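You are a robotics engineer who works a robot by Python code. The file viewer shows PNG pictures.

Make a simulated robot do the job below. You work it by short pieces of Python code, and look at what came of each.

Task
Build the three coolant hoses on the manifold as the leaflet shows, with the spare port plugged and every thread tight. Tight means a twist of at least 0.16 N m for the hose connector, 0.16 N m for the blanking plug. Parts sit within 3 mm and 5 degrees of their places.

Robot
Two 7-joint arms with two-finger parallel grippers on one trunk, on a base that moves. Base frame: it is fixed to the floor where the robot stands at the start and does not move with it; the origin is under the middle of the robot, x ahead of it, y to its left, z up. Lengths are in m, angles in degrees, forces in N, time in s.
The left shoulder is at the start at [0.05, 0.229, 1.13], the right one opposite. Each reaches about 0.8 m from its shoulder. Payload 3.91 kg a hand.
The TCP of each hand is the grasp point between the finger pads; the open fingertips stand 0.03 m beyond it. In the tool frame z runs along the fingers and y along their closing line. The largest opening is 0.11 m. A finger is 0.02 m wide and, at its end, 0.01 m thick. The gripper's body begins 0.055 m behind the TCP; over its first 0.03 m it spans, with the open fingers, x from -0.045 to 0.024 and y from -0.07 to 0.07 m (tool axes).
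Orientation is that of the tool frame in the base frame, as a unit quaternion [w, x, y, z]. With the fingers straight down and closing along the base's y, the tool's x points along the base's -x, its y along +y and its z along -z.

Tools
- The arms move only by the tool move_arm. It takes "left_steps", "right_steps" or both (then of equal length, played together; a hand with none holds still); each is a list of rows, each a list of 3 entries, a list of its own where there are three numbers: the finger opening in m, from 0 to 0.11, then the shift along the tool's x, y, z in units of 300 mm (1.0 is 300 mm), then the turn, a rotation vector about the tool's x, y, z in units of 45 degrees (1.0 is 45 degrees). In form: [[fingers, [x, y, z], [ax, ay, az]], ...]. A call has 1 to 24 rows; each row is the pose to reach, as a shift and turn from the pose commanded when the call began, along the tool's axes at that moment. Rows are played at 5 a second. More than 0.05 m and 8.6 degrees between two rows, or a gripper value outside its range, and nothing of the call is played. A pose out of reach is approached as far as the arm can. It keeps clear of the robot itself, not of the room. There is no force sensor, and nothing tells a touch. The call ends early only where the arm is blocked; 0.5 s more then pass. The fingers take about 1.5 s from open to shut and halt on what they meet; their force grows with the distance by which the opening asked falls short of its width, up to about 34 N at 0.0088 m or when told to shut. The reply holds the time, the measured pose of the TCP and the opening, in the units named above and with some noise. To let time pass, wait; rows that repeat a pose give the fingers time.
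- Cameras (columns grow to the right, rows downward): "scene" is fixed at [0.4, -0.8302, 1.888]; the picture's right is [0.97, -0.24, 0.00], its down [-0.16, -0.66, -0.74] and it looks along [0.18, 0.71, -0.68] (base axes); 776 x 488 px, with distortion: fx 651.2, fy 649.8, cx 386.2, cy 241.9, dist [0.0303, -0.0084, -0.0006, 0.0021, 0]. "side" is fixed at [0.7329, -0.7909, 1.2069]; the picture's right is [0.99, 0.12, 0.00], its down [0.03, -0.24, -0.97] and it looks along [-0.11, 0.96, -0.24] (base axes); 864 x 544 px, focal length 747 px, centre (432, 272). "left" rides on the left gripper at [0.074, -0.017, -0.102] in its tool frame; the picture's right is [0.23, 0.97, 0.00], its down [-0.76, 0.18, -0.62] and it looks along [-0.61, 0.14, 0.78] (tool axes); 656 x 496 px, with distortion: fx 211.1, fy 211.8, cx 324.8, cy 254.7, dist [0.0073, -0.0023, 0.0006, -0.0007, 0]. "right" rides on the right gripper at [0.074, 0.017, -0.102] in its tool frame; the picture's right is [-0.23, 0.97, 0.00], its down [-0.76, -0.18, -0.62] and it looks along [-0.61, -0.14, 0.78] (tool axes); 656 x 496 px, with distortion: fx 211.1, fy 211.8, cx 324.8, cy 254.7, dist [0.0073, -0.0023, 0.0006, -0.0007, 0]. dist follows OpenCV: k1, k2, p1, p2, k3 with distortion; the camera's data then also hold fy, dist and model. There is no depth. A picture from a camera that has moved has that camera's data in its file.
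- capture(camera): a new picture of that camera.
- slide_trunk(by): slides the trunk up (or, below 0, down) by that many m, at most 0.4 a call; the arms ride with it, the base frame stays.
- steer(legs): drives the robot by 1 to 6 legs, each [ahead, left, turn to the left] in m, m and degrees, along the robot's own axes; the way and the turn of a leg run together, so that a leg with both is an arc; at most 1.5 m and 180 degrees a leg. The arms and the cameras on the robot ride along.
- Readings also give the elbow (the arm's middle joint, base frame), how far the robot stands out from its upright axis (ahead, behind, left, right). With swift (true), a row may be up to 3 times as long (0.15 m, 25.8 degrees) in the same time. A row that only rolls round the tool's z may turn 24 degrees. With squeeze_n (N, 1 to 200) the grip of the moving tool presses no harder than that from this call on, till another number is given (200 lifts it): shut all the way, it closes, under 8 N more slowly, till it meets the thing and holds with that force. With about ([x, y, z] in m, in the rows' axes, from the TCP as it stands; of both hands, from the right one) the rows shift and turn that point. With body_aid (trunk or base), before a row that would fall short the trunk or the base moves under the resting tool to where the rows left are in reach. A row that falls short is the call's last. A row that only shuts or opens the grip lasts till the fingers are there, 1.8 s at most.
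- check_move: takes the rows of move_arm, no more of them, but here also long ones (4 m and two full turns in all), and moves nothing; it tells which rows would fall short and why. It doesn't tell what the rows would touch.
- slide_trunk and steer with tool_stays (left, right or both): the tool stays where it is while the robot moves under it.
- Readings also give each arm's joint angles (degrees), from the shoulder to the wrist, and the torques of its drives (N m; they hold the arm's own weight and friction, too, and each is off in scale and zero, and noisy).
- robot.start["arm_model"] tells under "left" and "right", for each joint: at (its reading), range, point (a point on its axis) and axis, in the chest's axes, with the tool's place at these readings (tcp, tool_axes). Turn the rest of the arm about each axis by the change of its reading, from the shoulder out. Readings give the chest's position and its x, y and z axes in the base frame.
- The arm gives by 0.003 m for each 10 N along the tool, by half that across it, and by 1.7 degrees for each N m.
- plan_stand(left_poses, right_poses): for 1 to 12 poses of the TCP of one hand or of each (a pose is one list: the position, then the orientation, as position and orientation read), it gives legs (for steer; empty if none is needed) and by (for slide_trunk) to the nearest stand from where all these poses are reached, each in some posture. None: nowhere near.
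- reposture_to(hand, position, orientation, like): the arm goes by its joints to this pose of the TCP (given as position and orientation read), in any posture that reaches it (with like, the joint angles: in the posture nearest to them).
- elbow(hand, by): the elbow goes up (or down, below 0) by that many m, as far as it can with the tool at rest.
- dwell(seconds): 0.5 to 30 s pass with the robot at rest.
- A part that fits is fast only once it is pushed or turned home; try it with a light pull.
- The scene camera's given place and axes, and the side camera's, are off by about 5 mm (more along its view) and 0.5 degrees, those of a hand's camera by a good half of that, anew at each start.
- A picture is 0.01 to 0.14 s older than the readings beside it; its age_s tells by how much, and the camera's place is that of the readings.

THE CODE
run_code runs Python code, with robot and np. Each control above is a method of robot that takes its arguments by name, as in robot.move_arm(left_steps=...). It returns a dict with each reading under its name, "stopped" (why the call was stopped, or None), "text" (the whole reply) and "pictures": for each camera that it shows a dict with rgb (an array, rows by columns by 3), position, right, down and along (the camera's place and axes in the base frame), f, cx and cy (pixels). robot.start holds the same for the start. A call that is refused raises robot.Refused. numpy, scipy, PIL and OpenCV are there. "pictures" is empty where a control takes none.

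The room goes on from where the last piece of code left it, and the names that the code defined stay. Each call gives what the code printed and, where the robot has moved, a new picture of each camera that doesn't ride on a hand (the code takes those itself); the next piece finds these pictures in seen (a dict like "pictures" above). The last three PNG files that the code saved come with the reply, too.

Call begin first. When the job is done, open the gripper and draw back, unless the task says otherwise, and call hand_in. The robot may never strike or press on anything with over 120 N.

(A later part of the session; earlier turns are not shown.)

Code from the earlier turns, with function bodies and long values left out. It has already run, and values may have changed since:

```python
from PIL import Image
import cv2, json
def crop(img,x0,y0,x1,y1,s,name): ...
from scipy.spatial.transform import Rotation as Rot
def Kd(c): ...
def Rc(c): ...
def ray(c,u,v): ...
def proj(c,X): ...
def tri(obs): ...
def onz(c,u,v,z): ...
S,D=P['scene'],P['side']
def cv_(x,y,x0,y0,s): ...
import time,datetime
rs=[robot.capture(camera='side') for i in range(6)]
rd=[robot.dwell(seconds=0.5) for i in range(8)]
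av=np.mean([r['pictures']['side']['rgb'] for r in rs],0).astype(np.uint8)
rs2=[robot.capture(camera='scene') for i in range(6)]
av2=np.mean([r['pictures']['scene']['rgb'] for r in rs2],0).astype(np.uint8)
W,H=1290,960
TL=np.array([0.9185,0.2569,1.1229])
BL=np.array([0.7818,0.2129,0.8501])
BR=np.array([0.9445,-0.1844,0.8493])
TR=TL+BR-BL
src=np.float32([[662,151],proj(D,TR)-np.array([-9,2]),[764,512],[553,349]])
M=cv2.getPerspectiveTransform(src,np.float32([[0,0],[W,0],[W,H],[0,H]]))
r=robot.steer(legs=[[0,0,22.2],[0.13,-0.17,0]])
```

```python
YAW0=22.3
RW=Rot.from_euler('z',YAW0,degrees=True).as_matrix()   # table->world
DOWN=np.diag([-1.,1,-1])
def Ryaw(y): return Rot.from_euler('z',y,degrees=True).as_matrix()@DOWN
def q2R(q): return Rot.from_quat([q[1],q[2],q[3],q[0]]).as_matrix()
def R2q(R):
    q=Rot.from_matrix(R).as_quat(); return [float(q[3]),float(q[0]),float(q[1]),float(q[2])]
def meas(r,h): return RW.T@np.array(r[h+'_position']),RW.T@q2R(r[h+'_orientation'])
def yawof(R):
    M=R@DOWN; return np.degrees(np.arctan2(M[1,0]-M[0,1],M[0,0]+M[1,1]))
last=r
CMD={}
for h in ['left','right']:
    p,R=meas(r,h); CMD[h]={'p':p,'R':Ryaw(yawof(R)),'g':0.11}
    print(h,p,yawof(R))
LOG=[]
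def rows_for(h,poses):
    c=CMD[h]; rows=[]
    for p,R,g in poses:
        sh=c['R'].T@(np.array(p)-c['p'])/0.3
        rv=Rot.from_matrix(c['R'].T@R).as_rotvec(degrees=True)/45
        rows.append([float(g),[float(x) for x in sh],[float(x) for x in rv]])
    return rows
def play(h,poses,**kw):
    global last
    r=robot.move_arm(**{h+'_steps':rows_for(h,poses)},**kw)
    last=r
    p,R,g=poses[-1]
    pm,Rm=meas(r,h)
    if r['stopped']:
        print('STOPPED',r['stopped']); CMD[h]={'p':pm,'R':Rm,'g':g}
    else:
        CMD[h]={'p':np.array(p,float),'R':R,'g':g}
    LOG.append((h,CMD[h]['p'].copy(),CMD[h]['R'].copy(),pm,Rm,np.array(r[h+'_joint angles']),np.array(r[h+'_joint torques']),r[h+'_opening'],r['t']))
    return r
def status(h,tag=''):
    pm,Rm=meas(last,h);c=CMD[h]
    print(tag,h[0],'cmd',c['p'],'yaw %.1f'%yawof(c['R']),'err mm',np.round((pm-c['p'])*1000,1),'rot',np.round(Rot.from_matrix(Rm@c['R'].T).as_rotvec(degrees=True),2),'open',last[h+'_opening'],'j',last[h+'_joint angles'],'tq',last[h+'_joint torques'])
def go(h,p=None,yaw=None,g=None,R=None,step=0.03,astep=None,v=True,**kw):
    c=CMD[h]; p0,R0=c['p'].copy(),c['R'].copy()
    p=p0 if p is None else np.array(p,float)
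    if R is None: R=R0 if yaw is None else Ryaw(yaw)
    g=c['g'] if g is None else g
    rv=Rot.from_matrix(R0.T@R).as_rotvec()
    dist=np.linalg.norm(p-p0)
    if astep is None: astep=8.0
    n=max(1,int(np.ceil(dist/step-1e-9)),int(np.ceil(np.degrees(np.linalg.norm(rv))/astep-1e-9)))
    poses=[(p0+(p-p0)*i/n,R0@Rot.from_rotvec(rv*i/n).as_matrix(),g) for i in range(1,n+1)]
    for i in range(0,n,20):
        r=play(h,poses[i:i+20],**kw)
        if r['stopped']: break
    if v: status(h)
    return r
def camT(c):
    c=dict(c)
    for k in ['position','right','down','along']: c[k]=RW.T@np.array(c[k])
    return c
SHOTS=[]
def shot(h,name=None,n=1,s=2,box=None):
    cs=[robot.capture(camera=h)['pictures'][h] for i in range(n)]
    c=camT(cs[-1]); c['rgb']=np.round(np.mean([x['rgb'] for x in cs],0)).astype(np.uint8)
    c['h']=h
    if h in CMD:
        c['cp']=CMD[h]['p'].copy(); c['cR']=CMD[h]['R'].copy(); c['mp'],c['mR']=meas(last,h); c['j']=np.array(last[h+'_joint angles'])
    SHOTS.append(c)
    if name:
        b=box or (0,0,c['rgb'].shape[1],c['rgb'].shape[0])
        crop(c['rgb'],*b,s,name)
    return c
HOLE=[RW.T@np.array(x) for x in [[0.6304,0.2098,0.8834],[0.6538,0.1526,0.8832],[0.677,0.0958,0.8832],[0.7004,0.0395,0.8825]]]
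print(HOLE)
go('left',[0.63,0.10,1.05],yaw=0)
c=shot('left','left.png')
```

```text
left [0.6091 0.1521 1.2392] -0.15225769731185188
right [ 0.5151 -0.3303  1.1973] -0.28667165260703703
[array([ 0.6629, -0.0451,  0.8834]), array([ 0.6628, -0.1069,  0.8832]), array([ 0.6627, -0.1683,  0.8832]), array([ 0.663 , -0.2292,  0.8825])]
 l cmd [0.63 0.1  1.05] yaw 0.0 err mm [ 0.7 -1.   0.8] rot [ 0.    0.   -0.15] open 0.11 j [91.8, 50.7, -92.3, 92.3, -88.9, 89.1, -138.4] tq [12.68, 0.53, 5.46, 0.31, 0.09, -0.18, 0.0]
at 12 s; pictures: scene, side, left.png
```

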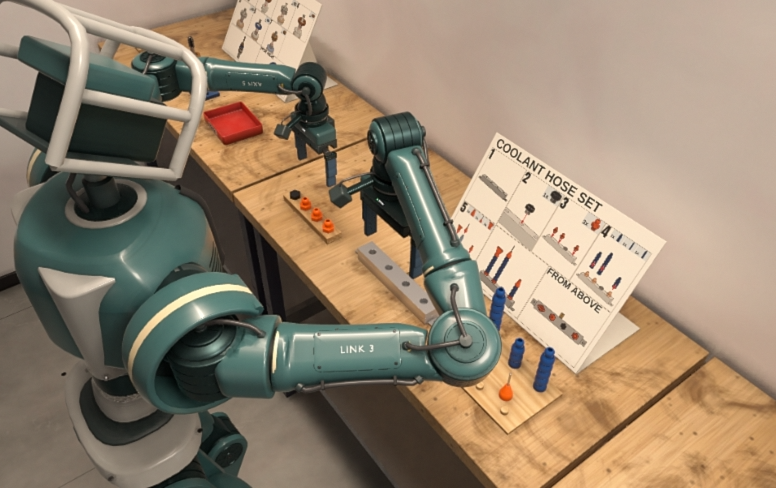

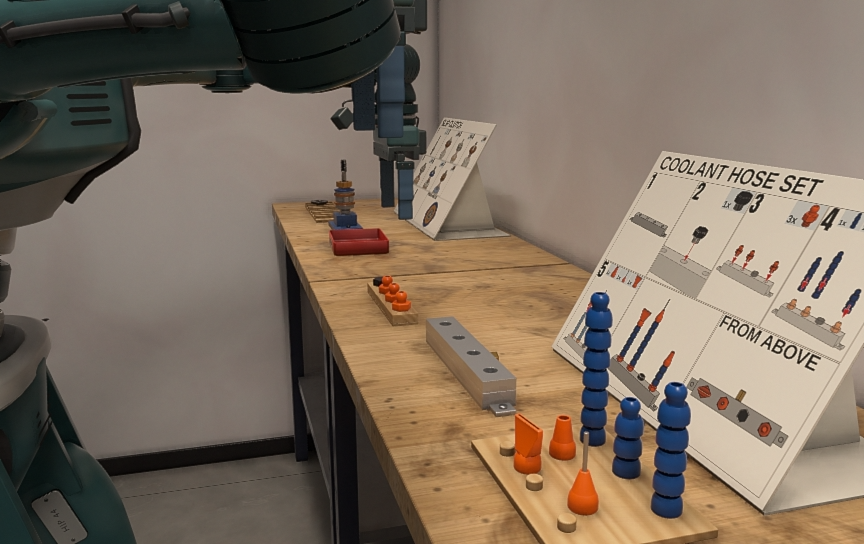

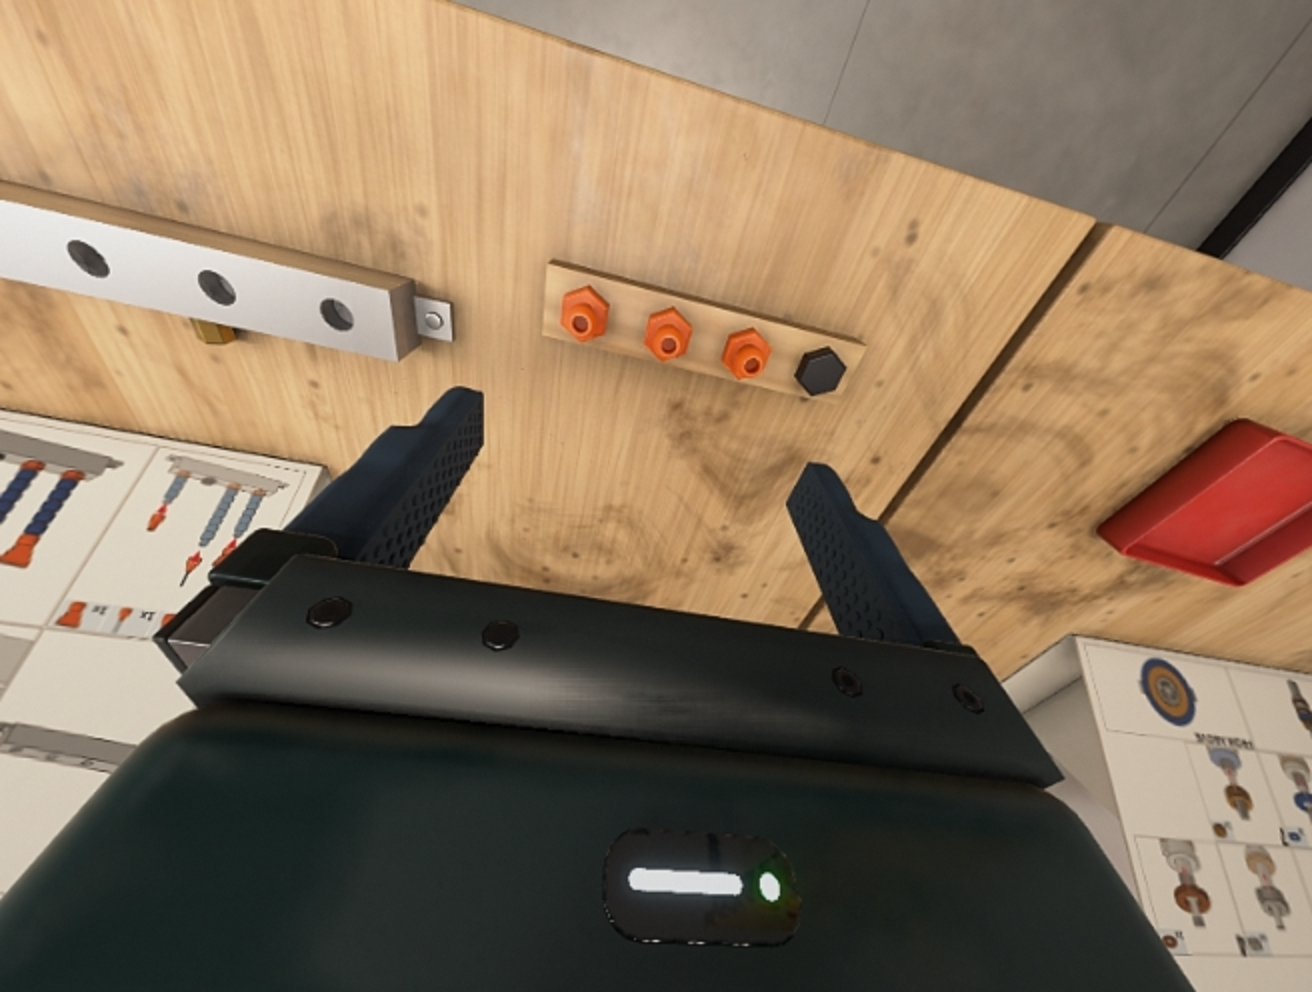

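```python
c=shot('right')
print(onz(c,315,22,0.0),onz(c,315,22,0.1),onz(c,315,22,0.2))
go('right',[0.47,-0.50,1.20],yaw=0)
c=shot('right','right.png')
print(robot.check_move(left_steps=rows_for('left',[([0.663,-0.229,0.92],Ryaw(0),0.11)]))['text'])
```

```text
[ 0.2328 -0.3039  0.    ] [ 0.2489 -0.3046  0.1   ] [ 0.265  -0.3052  0.2   ]
 r cmd [ 0.47 -0.5   1.2 ] yaw 0.0 err mm [-0.3  1.9 -2. ] rot [ 0.09 -0.13 -0.15] open 0.1099 j [104.6, 75.2, -76.2, 120.0, 108.3, -111.8, 48.9] tq [7.82, -2.47, 5.61, -1.08, -0.13, -0.1, 0.01]
every row is in reach
at 13 s; pictures: scene, side, right.png
```

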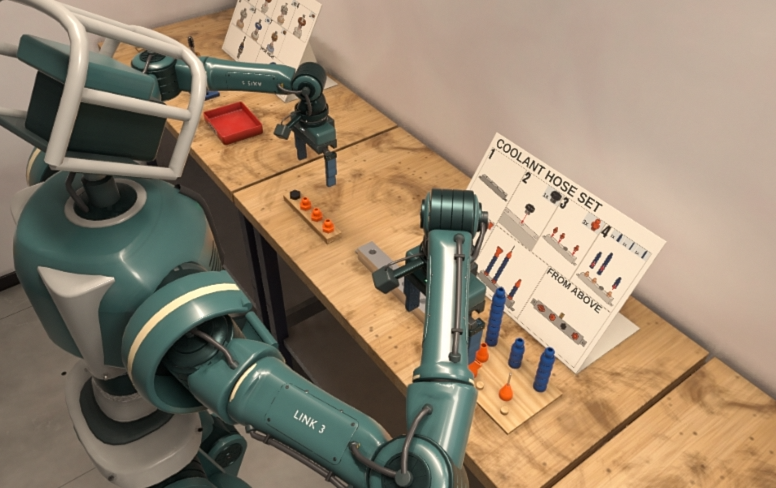

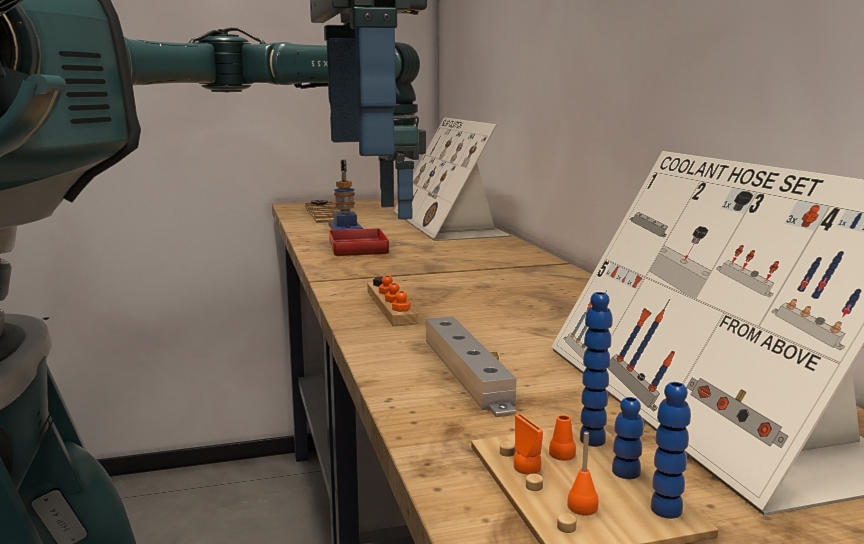

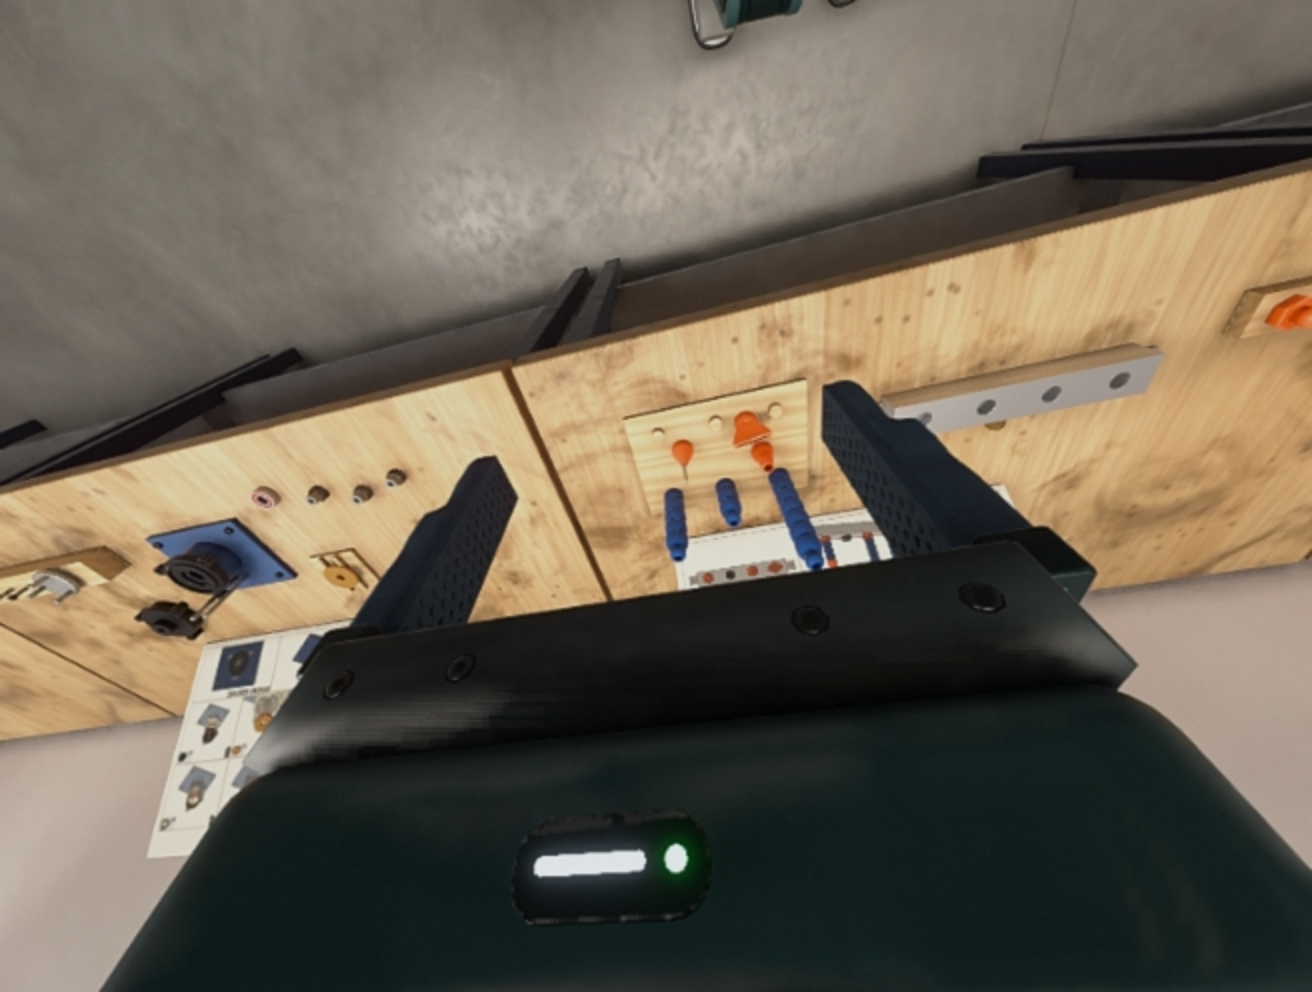

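```python
def steer(legs,**kw):
    global last
    r=robot.steer(legs=legs,**kw); last=r
    if r['stopped']: print('STOPPED',r['stopped'])
    for h in ['left','right']:
        p,R=meas(r,h); CMD[h]={'p':p,'R':Ryaw(yawof(R)),'g':CMD[h]['g']}
    print(r['robot x, y, heading'],CMD['left']['p'],yawof(CMD['left']['R']),CMD['right']['p'],yawof(CMD['right']['R']))
    return r
steer([[0.05,-0.06,0]])
i0=len(SHOTS); l0=len(LOG)
go('left',[0.663,-0.107,0.97],yaw=0); shot('left','a.png')
go('left',[0.663,-0.137,0.94],yaw=0); shot('left')
go('left',yaw=45); shot('left')
go('left',yaw=90); shot('left','b.png')
go('left',yaw=135); shot('left')
go('left',yaw=180); shot('left','c.png')
```

```text
[0.2543, -0.1424, 21.9] [0.6795 0.0414 1.051 ] -0.15225769731185196 [ 0.5176 -0.5585  1.1979] -0.2866716526070364
 l cmd [ 0.663 -0.107  0.97 ] yaw 0.0 err mm [ 0.2 -0.3  0.9] rot [ 0.    0.   -0.15] open 0.11 j [83.1, 31.6, -94.9, 92.0, -96.2, 81.7, -118.8] tq [13.77, 1.2, 5.6, 1.53, 0.01, -0.27, 0.05]
 l cmd [ 0.663 -0.137  0.94 ] yaw -0.0 err mm [ 0.6 -0.2  0.4] rot [ 0.11 -0.02 -0.15] open 0.11 j [80.1, 26.1, -96.2, 87.7, -98.6, 79.3, -117.0] tq [14.88, 1.51, 5.17, 1.64, 0.05, -0.28, -0.03]
 l cmd [ 0.663 -0.137  0.94 ] yaw 45.0 err mm [-0.9 -0.1  0. ] rot [-0.05  0.22  0.11] open 0.11 j [79.6, 26.2, -95.3, 88.0, -99.1, 79.9, -71.6] tq [14.01, 1.09, 5.36, 1.99, 0.01, -0.22, -0.02]
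 l cmd [ 0.663 -0.137  0.94 ] yaw 90.0 err mm [-1.4  0.1 -0.5] rot [0.03 0.16 0.13] open 0.11 j [77.7, 26.4, -92.8, 88.0, -100.7, 81.5, -26.9] tq [13.92, 1.09, 5.57, 1.6, -0.01, -0.17, 0.02]
 l cmd [ 0.663 -0.137  0.94 ] yaw 135.0 err mm [-1.3  0.1 -0.3] rot [-0.25  0.03 -0.14] open 0.11 j [75.7, 26.6, -89.9, 88.1, -102.4, 83.2, 17.4] tq [13.92, 1.19, 5.48, 1.96, -0.01, -0.2, 0.0]
 l cmd [ 0.663 -0.137  0.94 ] yaw 180.0 err mm [-1.1 -0.4  1.4] rot [ 0.22 -0.04  0.3 ] open 0.11 j [73.4, 26.4, -86.8, 88.3, -104.9, 85.4, 62.6] tq [13.68, 0.55, 5.53, 1.95, -0.02, -0.14, 0.03]
at 24 s; pictures: scene, side, a.png, b.png, c.png
```

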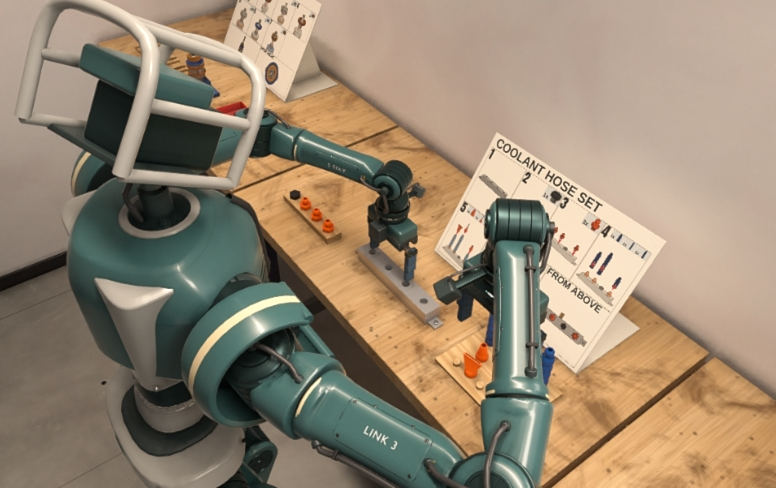

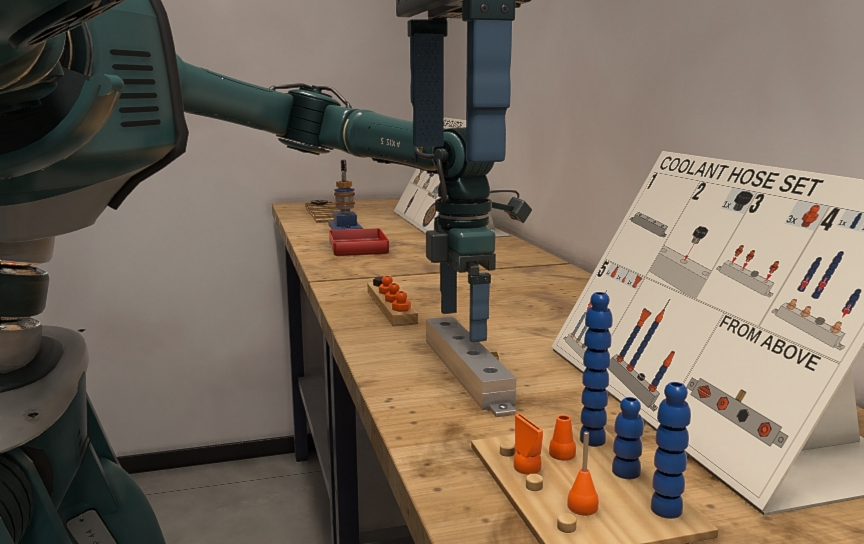

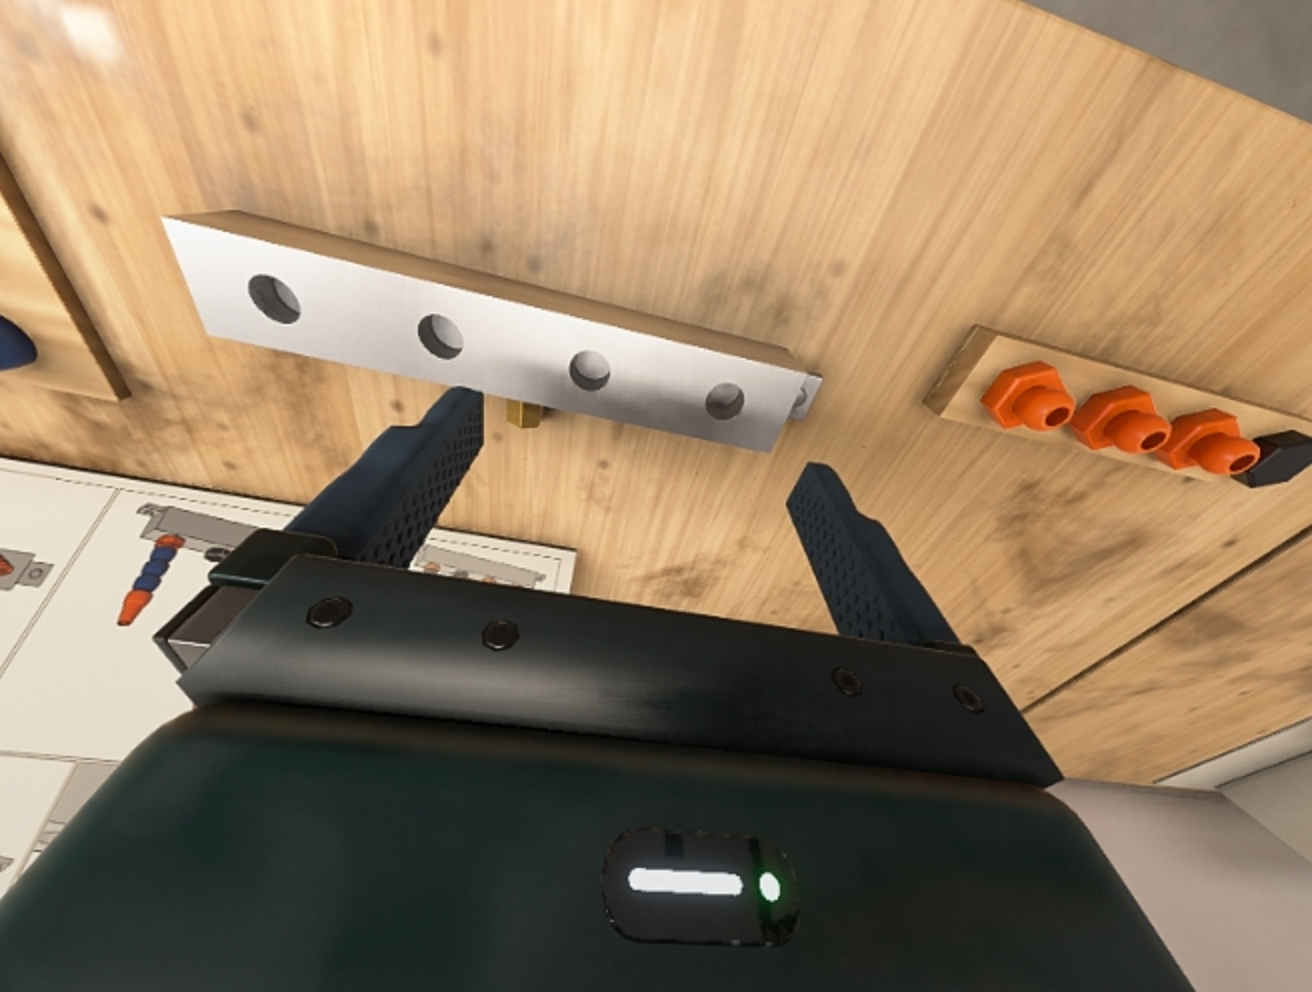

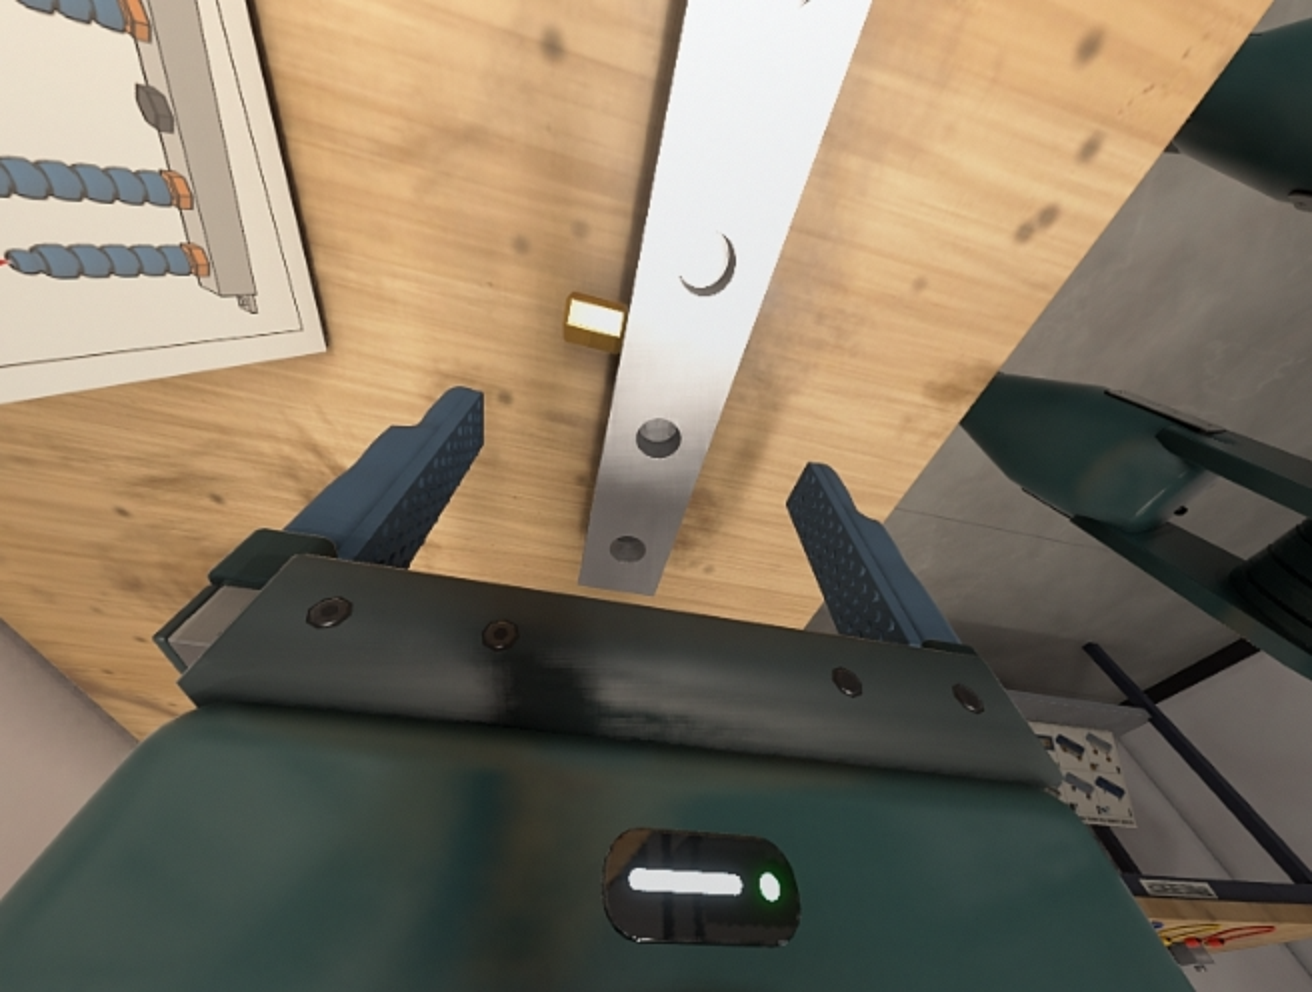

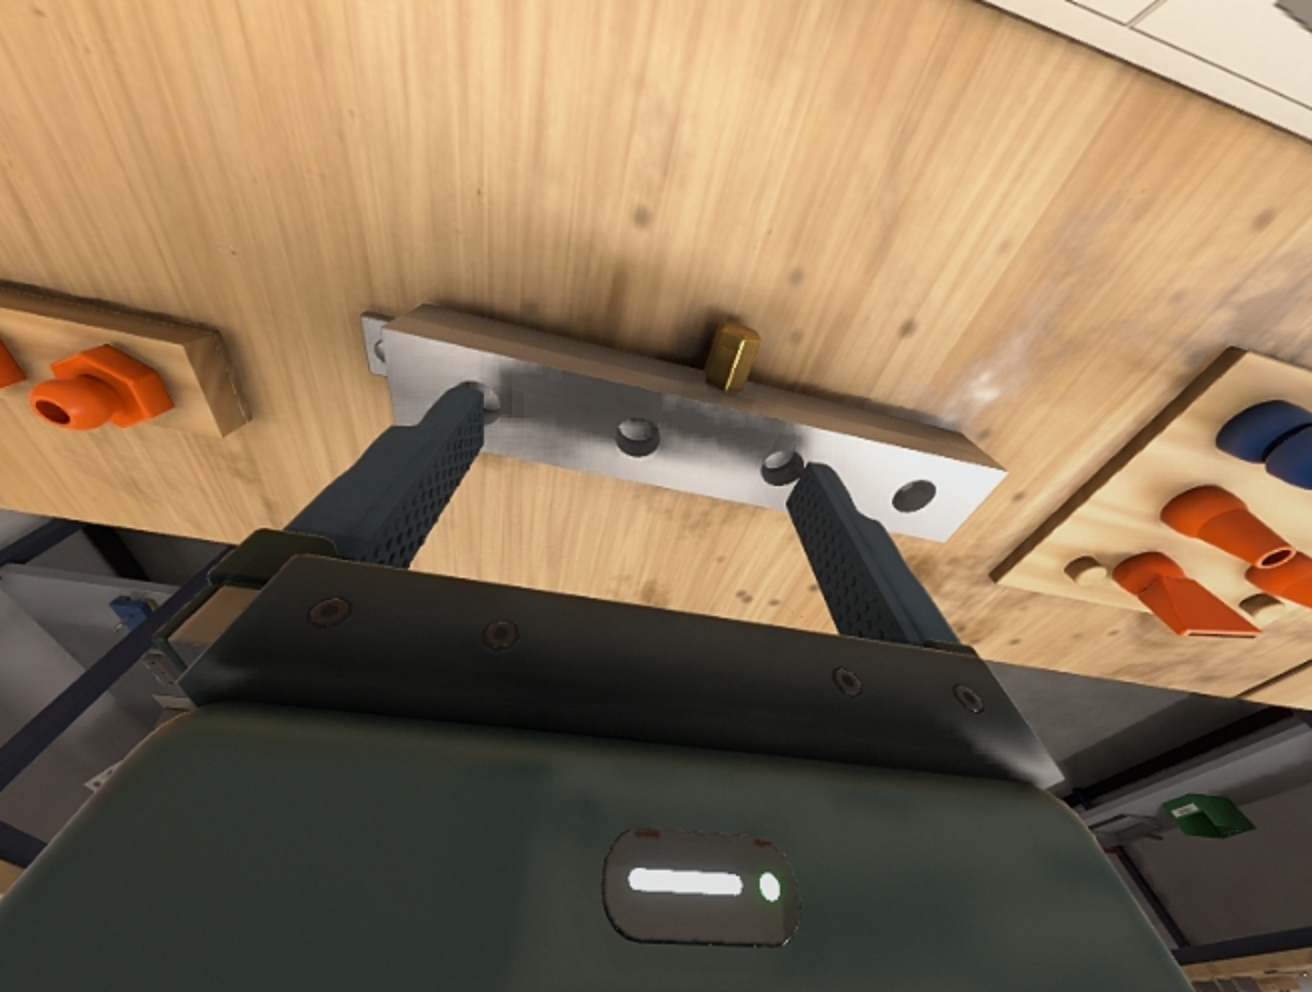

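```python
def Rt(yaw,rx=0,ry=0): return Rot.from_euler('xy',[rx,ry],degrees=True).as_matrix()@Ryaw(yaw)
go('left',yaw=225); shot('left')
go('left',yaw=270); shot('left')
go('left',[0.645,-0.02,0.96],yaw=240); shot('left')
go('left',[0.645,-0.02,0.96],yaw=180); shot('left')
go('left',[0.645,-0.02,0.97],R=Rt(180,0,-18)); shot('left')
go('left',[0.645,-0.02,0.97],R=Rt(120,20,0)); shot('left')
go('left',[0.645,-0.02,0.97],R=Rt(60,-20,0)); shot('left')
go('left',[0.645,-0.02,0.97],R=Rt(0,0,-20)); shot('left')
go('left',[0.645,-0.02,0.97],R=Rt(0,0,15)); shot('left')
go('left',[0.645,0.02,0.96],yaw=0); shot('left')
go('left',[0.633,0.12,0.95],yaw=0); shot('left','a.png')
go('left',[0.633,0.22,0.95],yaw=0); shot('left')
go('left',[0.633,0.22,0.95],yaw=60); shot('left')
go('left',[0.633,0.17,0.95],yaw=120); shot('left','b.png')
go('left',[0.633,0.17,0.95],yaw=180); shot('left','c.png')
```

```text
l cmd [ 0.663 -0.137  0.94 ] yaw -135.0 err mm [-2.4 -0.2  0.2] rot [ 0.02 -0.11 -0.14] open 0.11 j [71.8, 26.2, -84.5, 88.4, -106.4, 87.0, 107.1] tq [13.96, 1.1, 5.54, 2.14, -0.01, -0.24, -0.03]
 l cmd [ 0.663 -0.137  0.94 ] yaw -90.0 err mm [-2.2 -0.  -1. ] rot [ 0.03 -0.25  0.03] open 0.11 j [68.9, 25.8, -80.3, 88.1, -109.0, 89.6, 151.2] tq [13.76, 1.37, 5.4, 2.51, -0.09, -0.15, 0.02]
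 l cmd [ 0.645 -0.02   0.96 ] yaw -120.0 err mm [-0.7 -1.  -1.1] rot [ 0.04 -0.11  0.16] open 0.11 j [70.8, 46.0, -81.0, 99.6, -104.0, 87.1, 113.3] tq [12.07, 1.66, 5.08, 1.89, 0.12, -0.12, -0.01]
 l cmd [ 0.645 -0.02   0.96 ] yaw 180.0 err mm [-1.1 -0.4 -0.8] rot [-0.11  0.02 -0.15] open 0.11 j [72.8, 46.3, -83.6, 99.7, -102.7, 86.0, 53.3] tq [12.8, 2.45, 5.41, 2.0, 0.03, -0.27, -0.01]
 l cmd [ 0.645 -0.02   0.97 ] yaw 180.0 err mm [-1.3  0.1 -0.6] rot [-0.15 -0.15 -0.14] open 0.11 j [70.9, 52.9, -84.1, 113.8, -120.3, 77.4, 63.2] tq [11.42, 2.64, 5.52, 2.25, -0.15, -0.23, -0.1]
 l cmd [ 0.645 -0.02   0.97 ] yaw 120.0 err mm [-1.  -0.2 -0.5] rot [-0.01  0.18 -0.32] open 0.11 j [82.1, 36.6, -95.7, 97.4, -107.0, 98.3, 1.8] tq [13.63, 1.48, 5.11, 1.62, -0.19, 0.03, 0.05]
 l cmd [ 0.645 -0.02   0.97 ] yaw 60.0 err mm [ 0.3 -0.6  0.7] rot [-0.02 -0.15 -0.01] open 0.11 j [74.2, 54.7, -85.9, 98.9, -85.4, 68.9, -78.8] tq [11.33, 1.99, 5.57, 1.31, 0.42, -0.44, -0.08]
 l cmd [ 0.645 -0.02   0.97 ] yaw 0.0 err mm [-1.  -0.7  0.5] rot [ 0.17 -0.34 -0.36] open 0.11 j [81.7, 53.1, -97.5, 115.3, -119.8, 71.2, -111.8] tq [11.04, 1.95, 5.44, 1.61, -0.29, -0.45, 0.01]
 l cmd [ 0.645 -0.02   0.97 ] yaw -0.0 err mm [-1.3 -0.2 -0.1] rot [-0.39  0.2   0.1 ] open 0.11 j [82.5, 40.3, -94.3, 86.6, -84.0, 90.7, -133.7] tq [13.81, 1.75, 5.16, 1.57, 0.19, -0.19, 0.04]
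 l cmd [0.645 0.02  0.96 ] yaw 0.0 err mm [ 0.2 -0.   0.6] rot [-0.11  0.02  0.07] open 0.11 j [82.0, 51.5, -96.0, 99.4, -97.0, 78.6, -130.9] tq [11.74, 0.89, 5.54, 1.12, 0.14, -0.18, -0.08]
 l cmd [0.633 0.12  0.95 ] yaw -0.0 err mm [-0.3 -0.4  0.1] rot [-0.22  0.04  0.07] open 0.11 j [80.0, 64.1, -95.4, 97.5, -96.1, 76.2, -145.4] tq [10.68, 2.26, 5.25, 1.65, 0.01, -0.13, 0.02]
 l cmd [0.633 0.22  0.95 ] yaw 0.0 err mm [-4.   0.3 -1. ] rot [-0.32  0.18  0.07] open 0.11 j [78.4, 71.4, -93.7, 87.5, -92.9, 75.2, -163.1] tq [10.44, 2.42, 5.3, 0.8, -0.01, -0.12, -0.06]
 l cmd [0.633 0.22  0.95 ] yaw 60.0 err mm [-1.5 -0.6 -0.7] rot [-0.11 -0.04 -0.  ] open 0.11 j [80.6, 71.0, -95.9, 87.2, -92.3, 75.1, -103.1] tq [9.82, 3.16, 5.54, 1.09, -0.01, -0.31, -0.08]
 l cmd [0.633 0.17  0.95 ] yaw 120.0 err mm [-0.2  0.7 -0.3] rot [ 0.16  0.01 -0.11] open 0.11 j [80.9, 68.2, -96.1, 93.4, -94.5, 75.7, -33.9] tq [10.02, 2.16, 5.6, 0.87, 0.07, -0.16, 0.01]
 l cmd [0.633 0.17  0.95 ] yaw 180.0 err mm [-1.9  0.3  0.2] rot [ 0.13  0.09 -0.04] open 0.11 j [79.1, 68.2, -94.1, 93.2, -95.0, 76.1, 26.1] tq [10.35, 2.03, 5.32, 1.12, -0.01, -0.3, -0.08]
at 49 s; pictures: scene, side, a.png, b.png, c.png
```

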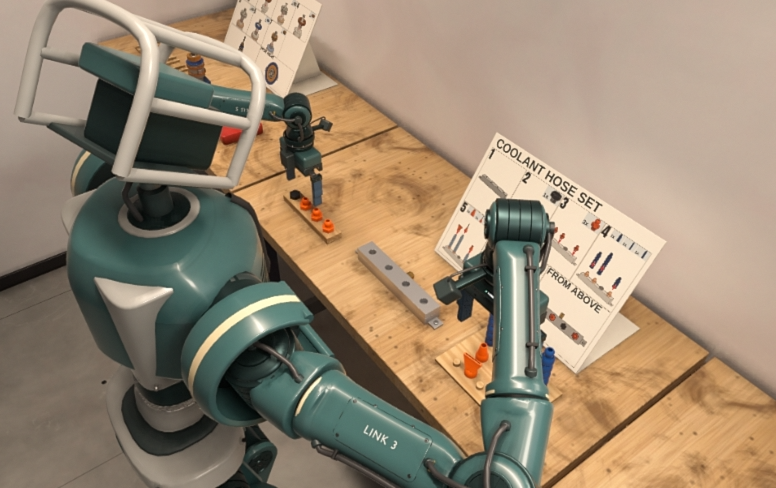

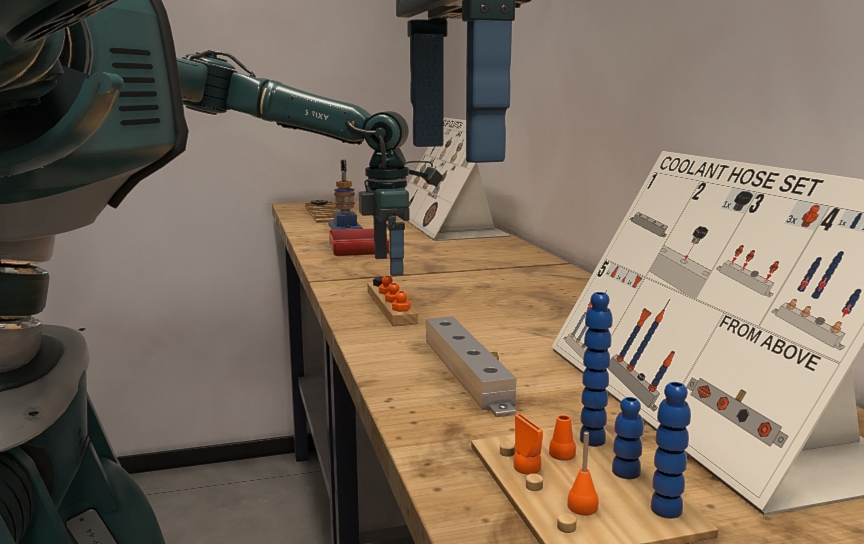

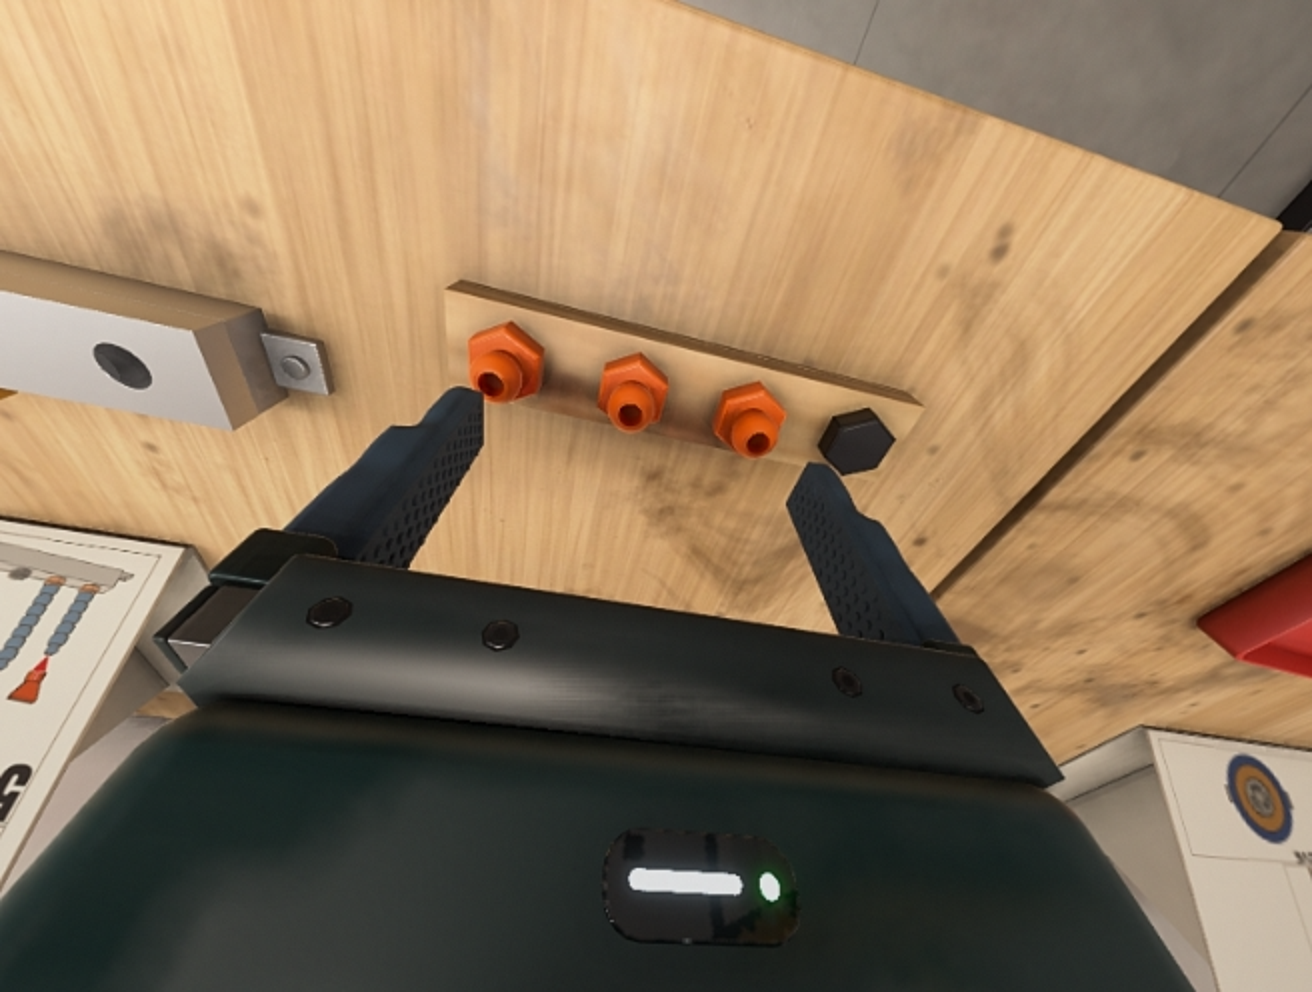

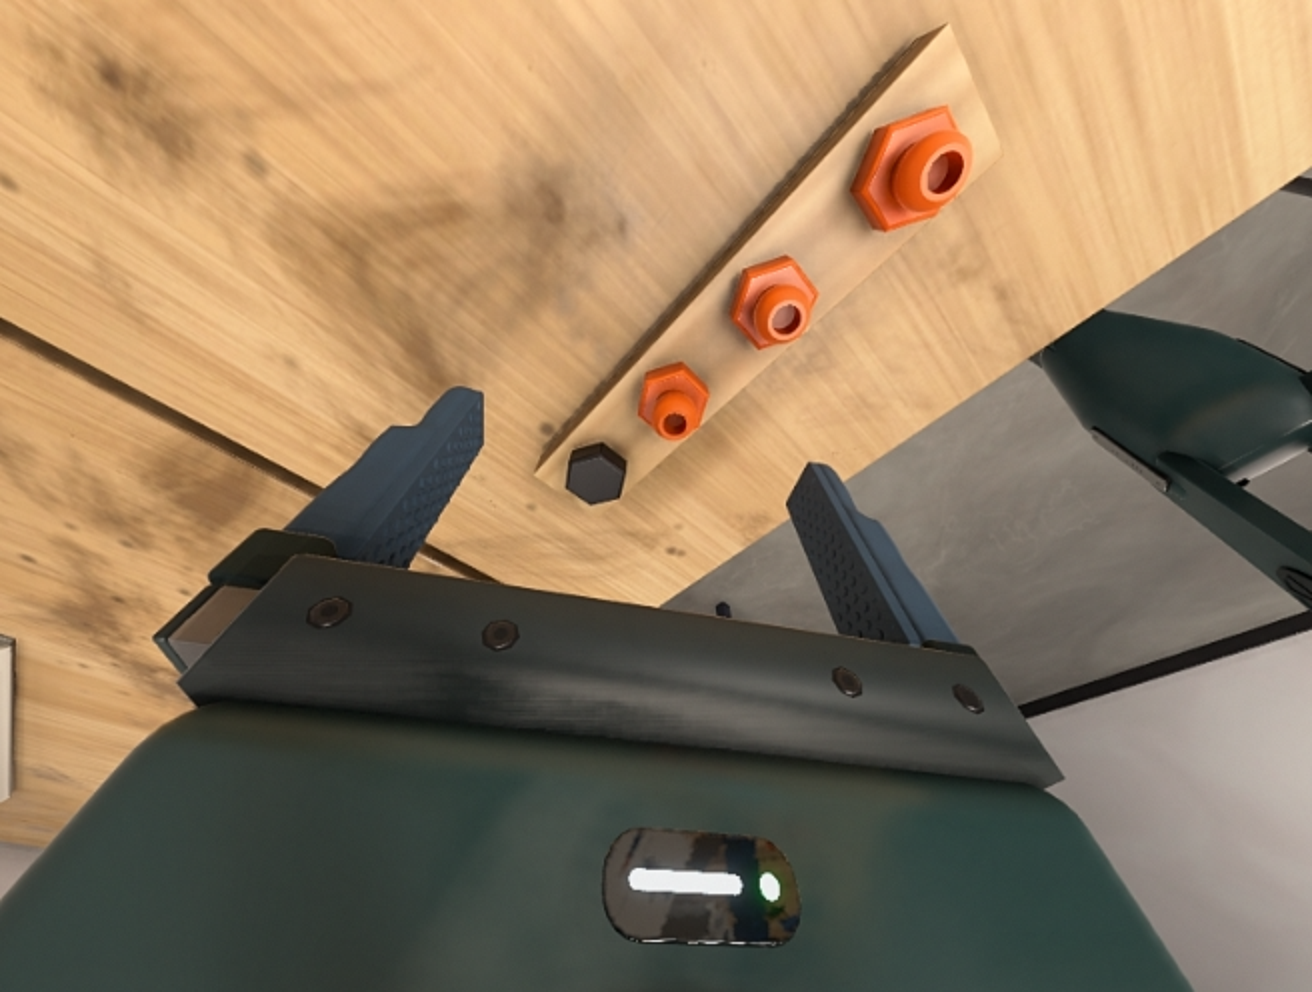

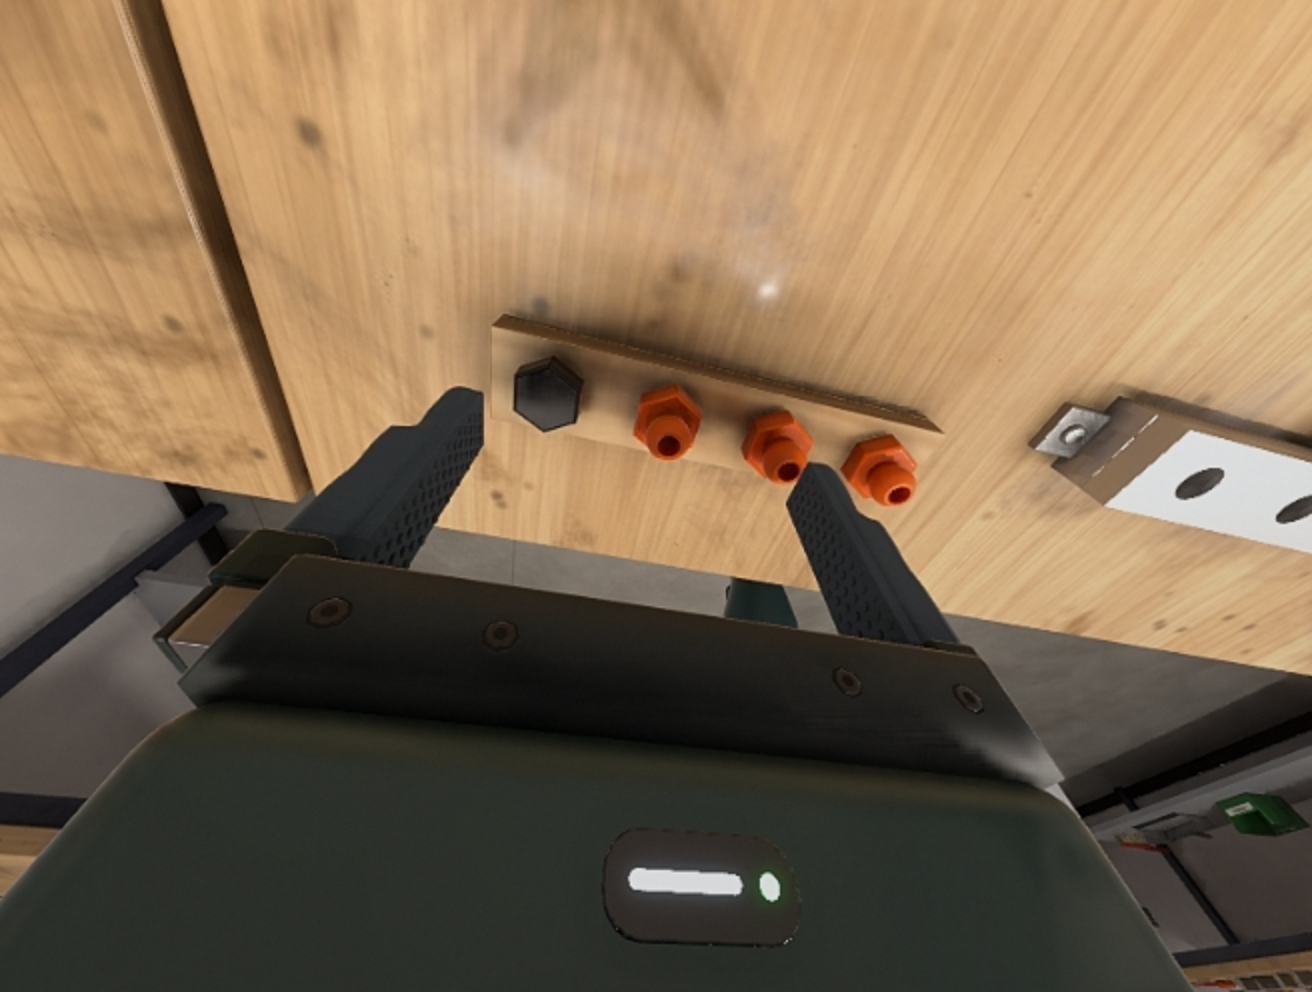

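```python
from scipy.optimize import least_squares
CAL=SHOTS[i0:]
print(len(CAL))
HE={}
for h in ['left','right']:
    ss=[s for s in SHOTS if s['h']==h]
    t=np.array([s['mR'].T@(s['position']-s['mp']) for s in ss]); Rr=Rot.from_matrix([s['mR'].T@Rc(s).T for s in ss])
    print(h,t.mean(0),t.std(0)); HE[h]=(t.mean(0),Rr.mean().as_matrix())
HE0=dict(HE)
def mkcam(s,p=None,R=None,he=None):
    p=s['mp'] if p is None else p; R=s['mR'] if R is None else R
    t,Rh=he or HE[s['h']]
    c=dict(s); M=R@Rh
    c['position']=p+R@t; c['right'],c['down'],c['along']=M[:,0],M[:,1],M[:,2]
    return c
def fproj(c,X):
    Y=(np.asarray(X,float)-c['position'])@Rc(c).T
    z=np.maximum(Y[...,2],1e-4); x=Y[...,0]/z;y=Y[...,1]/z
    k1,k2,p1,p2,k3=c['dist'] if 'dist' in c else (0,0,0,0,0)
    r2=np.minimum(x*x+y*y,6); f=1+k1*r2+k2*r2*r2
    u=(x*f+2*p1*x*y+p2*(r2+2*x*x))*c['f']+c['cx']; v=(y*f+p1*(r2+2*y*y)+2*p2*x*y)*c.get('fy',c['f'])+c['cy']
    return np.stack([u,v],-1)
GM={}
m=np.ones((496,656),np.uint8)*255
poly=np.array([[0,496],[0,430],[85,345],[70,315],[100,280],[118,258],[140,255],[185,208],[205,205],[225,188],[248,190],[248,228],[215,280],[405,310],[388,250],[400,225],[420,228],[450,258],[485,320],[540,385],[610,496]])
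cv2.fillPoly(m,[poly],0); GM['left']=m; GM['right']=m[:,::-1].copy()
def rect(c,z,x0,x1,y0,y1,res,img=None,interp=cv2.INTER_CUBIC):
    xs=np.arange(x1,x0,-res); ys=np.arange(y1,y0,-res)
    X=np.stack(np.broadcast_arrays(xs[:,None],ys[None,:],z),-1)
    uv=fproj(c,X).astype(np.float32)
    return cv2.remap(c['rgb'] if img is None else img,uv[...,0],uv[...,1],interp)
ZT=0.847; BX=(0.52,0.80,-0.62,0.33); RES=0.0007
def woodmask(s):
    hsv=cv2.cvtColor(cv2.GaussianBlur(s['rgb'],(3,3),0),cv2.COLOR_RGB2HSV)
    w=((hsv[...,0]>=10)&(hsv[...,0]<=22)&(hsv[...,1]>45)&(hsv[...,1]<175)&(hsv[...,2]>70)).astype(np.uint8)*255
    w&=GM[s['h']]
    c=mkcam(s)
    for (xa,xb,ya,yb,zb) in [(0.612,0.657,0.058,0.28,0.865),(0.638,0.688,-0.285,0.01,0.885),(0.61,0.755,-0.55,-0.34,0.857)]:
        pts=np.array([[x,y,z] for x in (xa,xb) for y in np.linspace(ya,yb,12) for z in (ZT,zb)])
        ok=((pts-c['position'])@c['along']>0.02)
        if ok.sum()>3:
            uv=np.clip(fproj(c,pts[ok]),-3000,3000).astype(np.int32); cv2.fillConvexPoly(w,cv2.convexHull(uv),0)
    return w
def prep(s,c=None):
    c=c or mkcam(s)
    g=cv2.cvtColor(rect(c,ZT,*BX,RES),cv2.COLOR_RGB2GRAY).astype(np.float32)
    m=rect(c,ZT,*BX,RES,img=woodmask(s),interp=cv2.INTER_NEAREST)>0
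    xs=np.arange(BX[1],BX[0],-RES); ys=np.arange(BX[3],BX[2],-RES)
    d=np.sqrt((xs[:,None]-c['position'][0])**2+(ys[None,:]-c['position'][1])**2)
    m&=d<0.30
    L=np.log(g+10); mf=m.astype(np.float32)
    f=cv2.GaussianBlur(L*mf,(0,0),1.3)/(cv2.GaussianBlur(mf,(0,0),1.3)+1e-6)-cv2.GaussianBlur(L*mf,(0,0),8)/(cv2.GaussianBlur(mf,(0,0),8)+1e-6)
    return f*mf,m
PR=[prep(s) for s in CAL]
Image.fromarray(np.clip(np.vstack([PR[0][0],PR[5][0],PR[16][0]])*900+128,0,255).astype(np.uint8)).save('a.png')
```

```text
21
left [ 0.0735 -0.017  -0.1024] [0.0007 0.001  0.0007]
right [ 0.0739  0.0158 -0.1026] [0.0008 0.001  0.0002]
at 49 s; pictures: a.png
```

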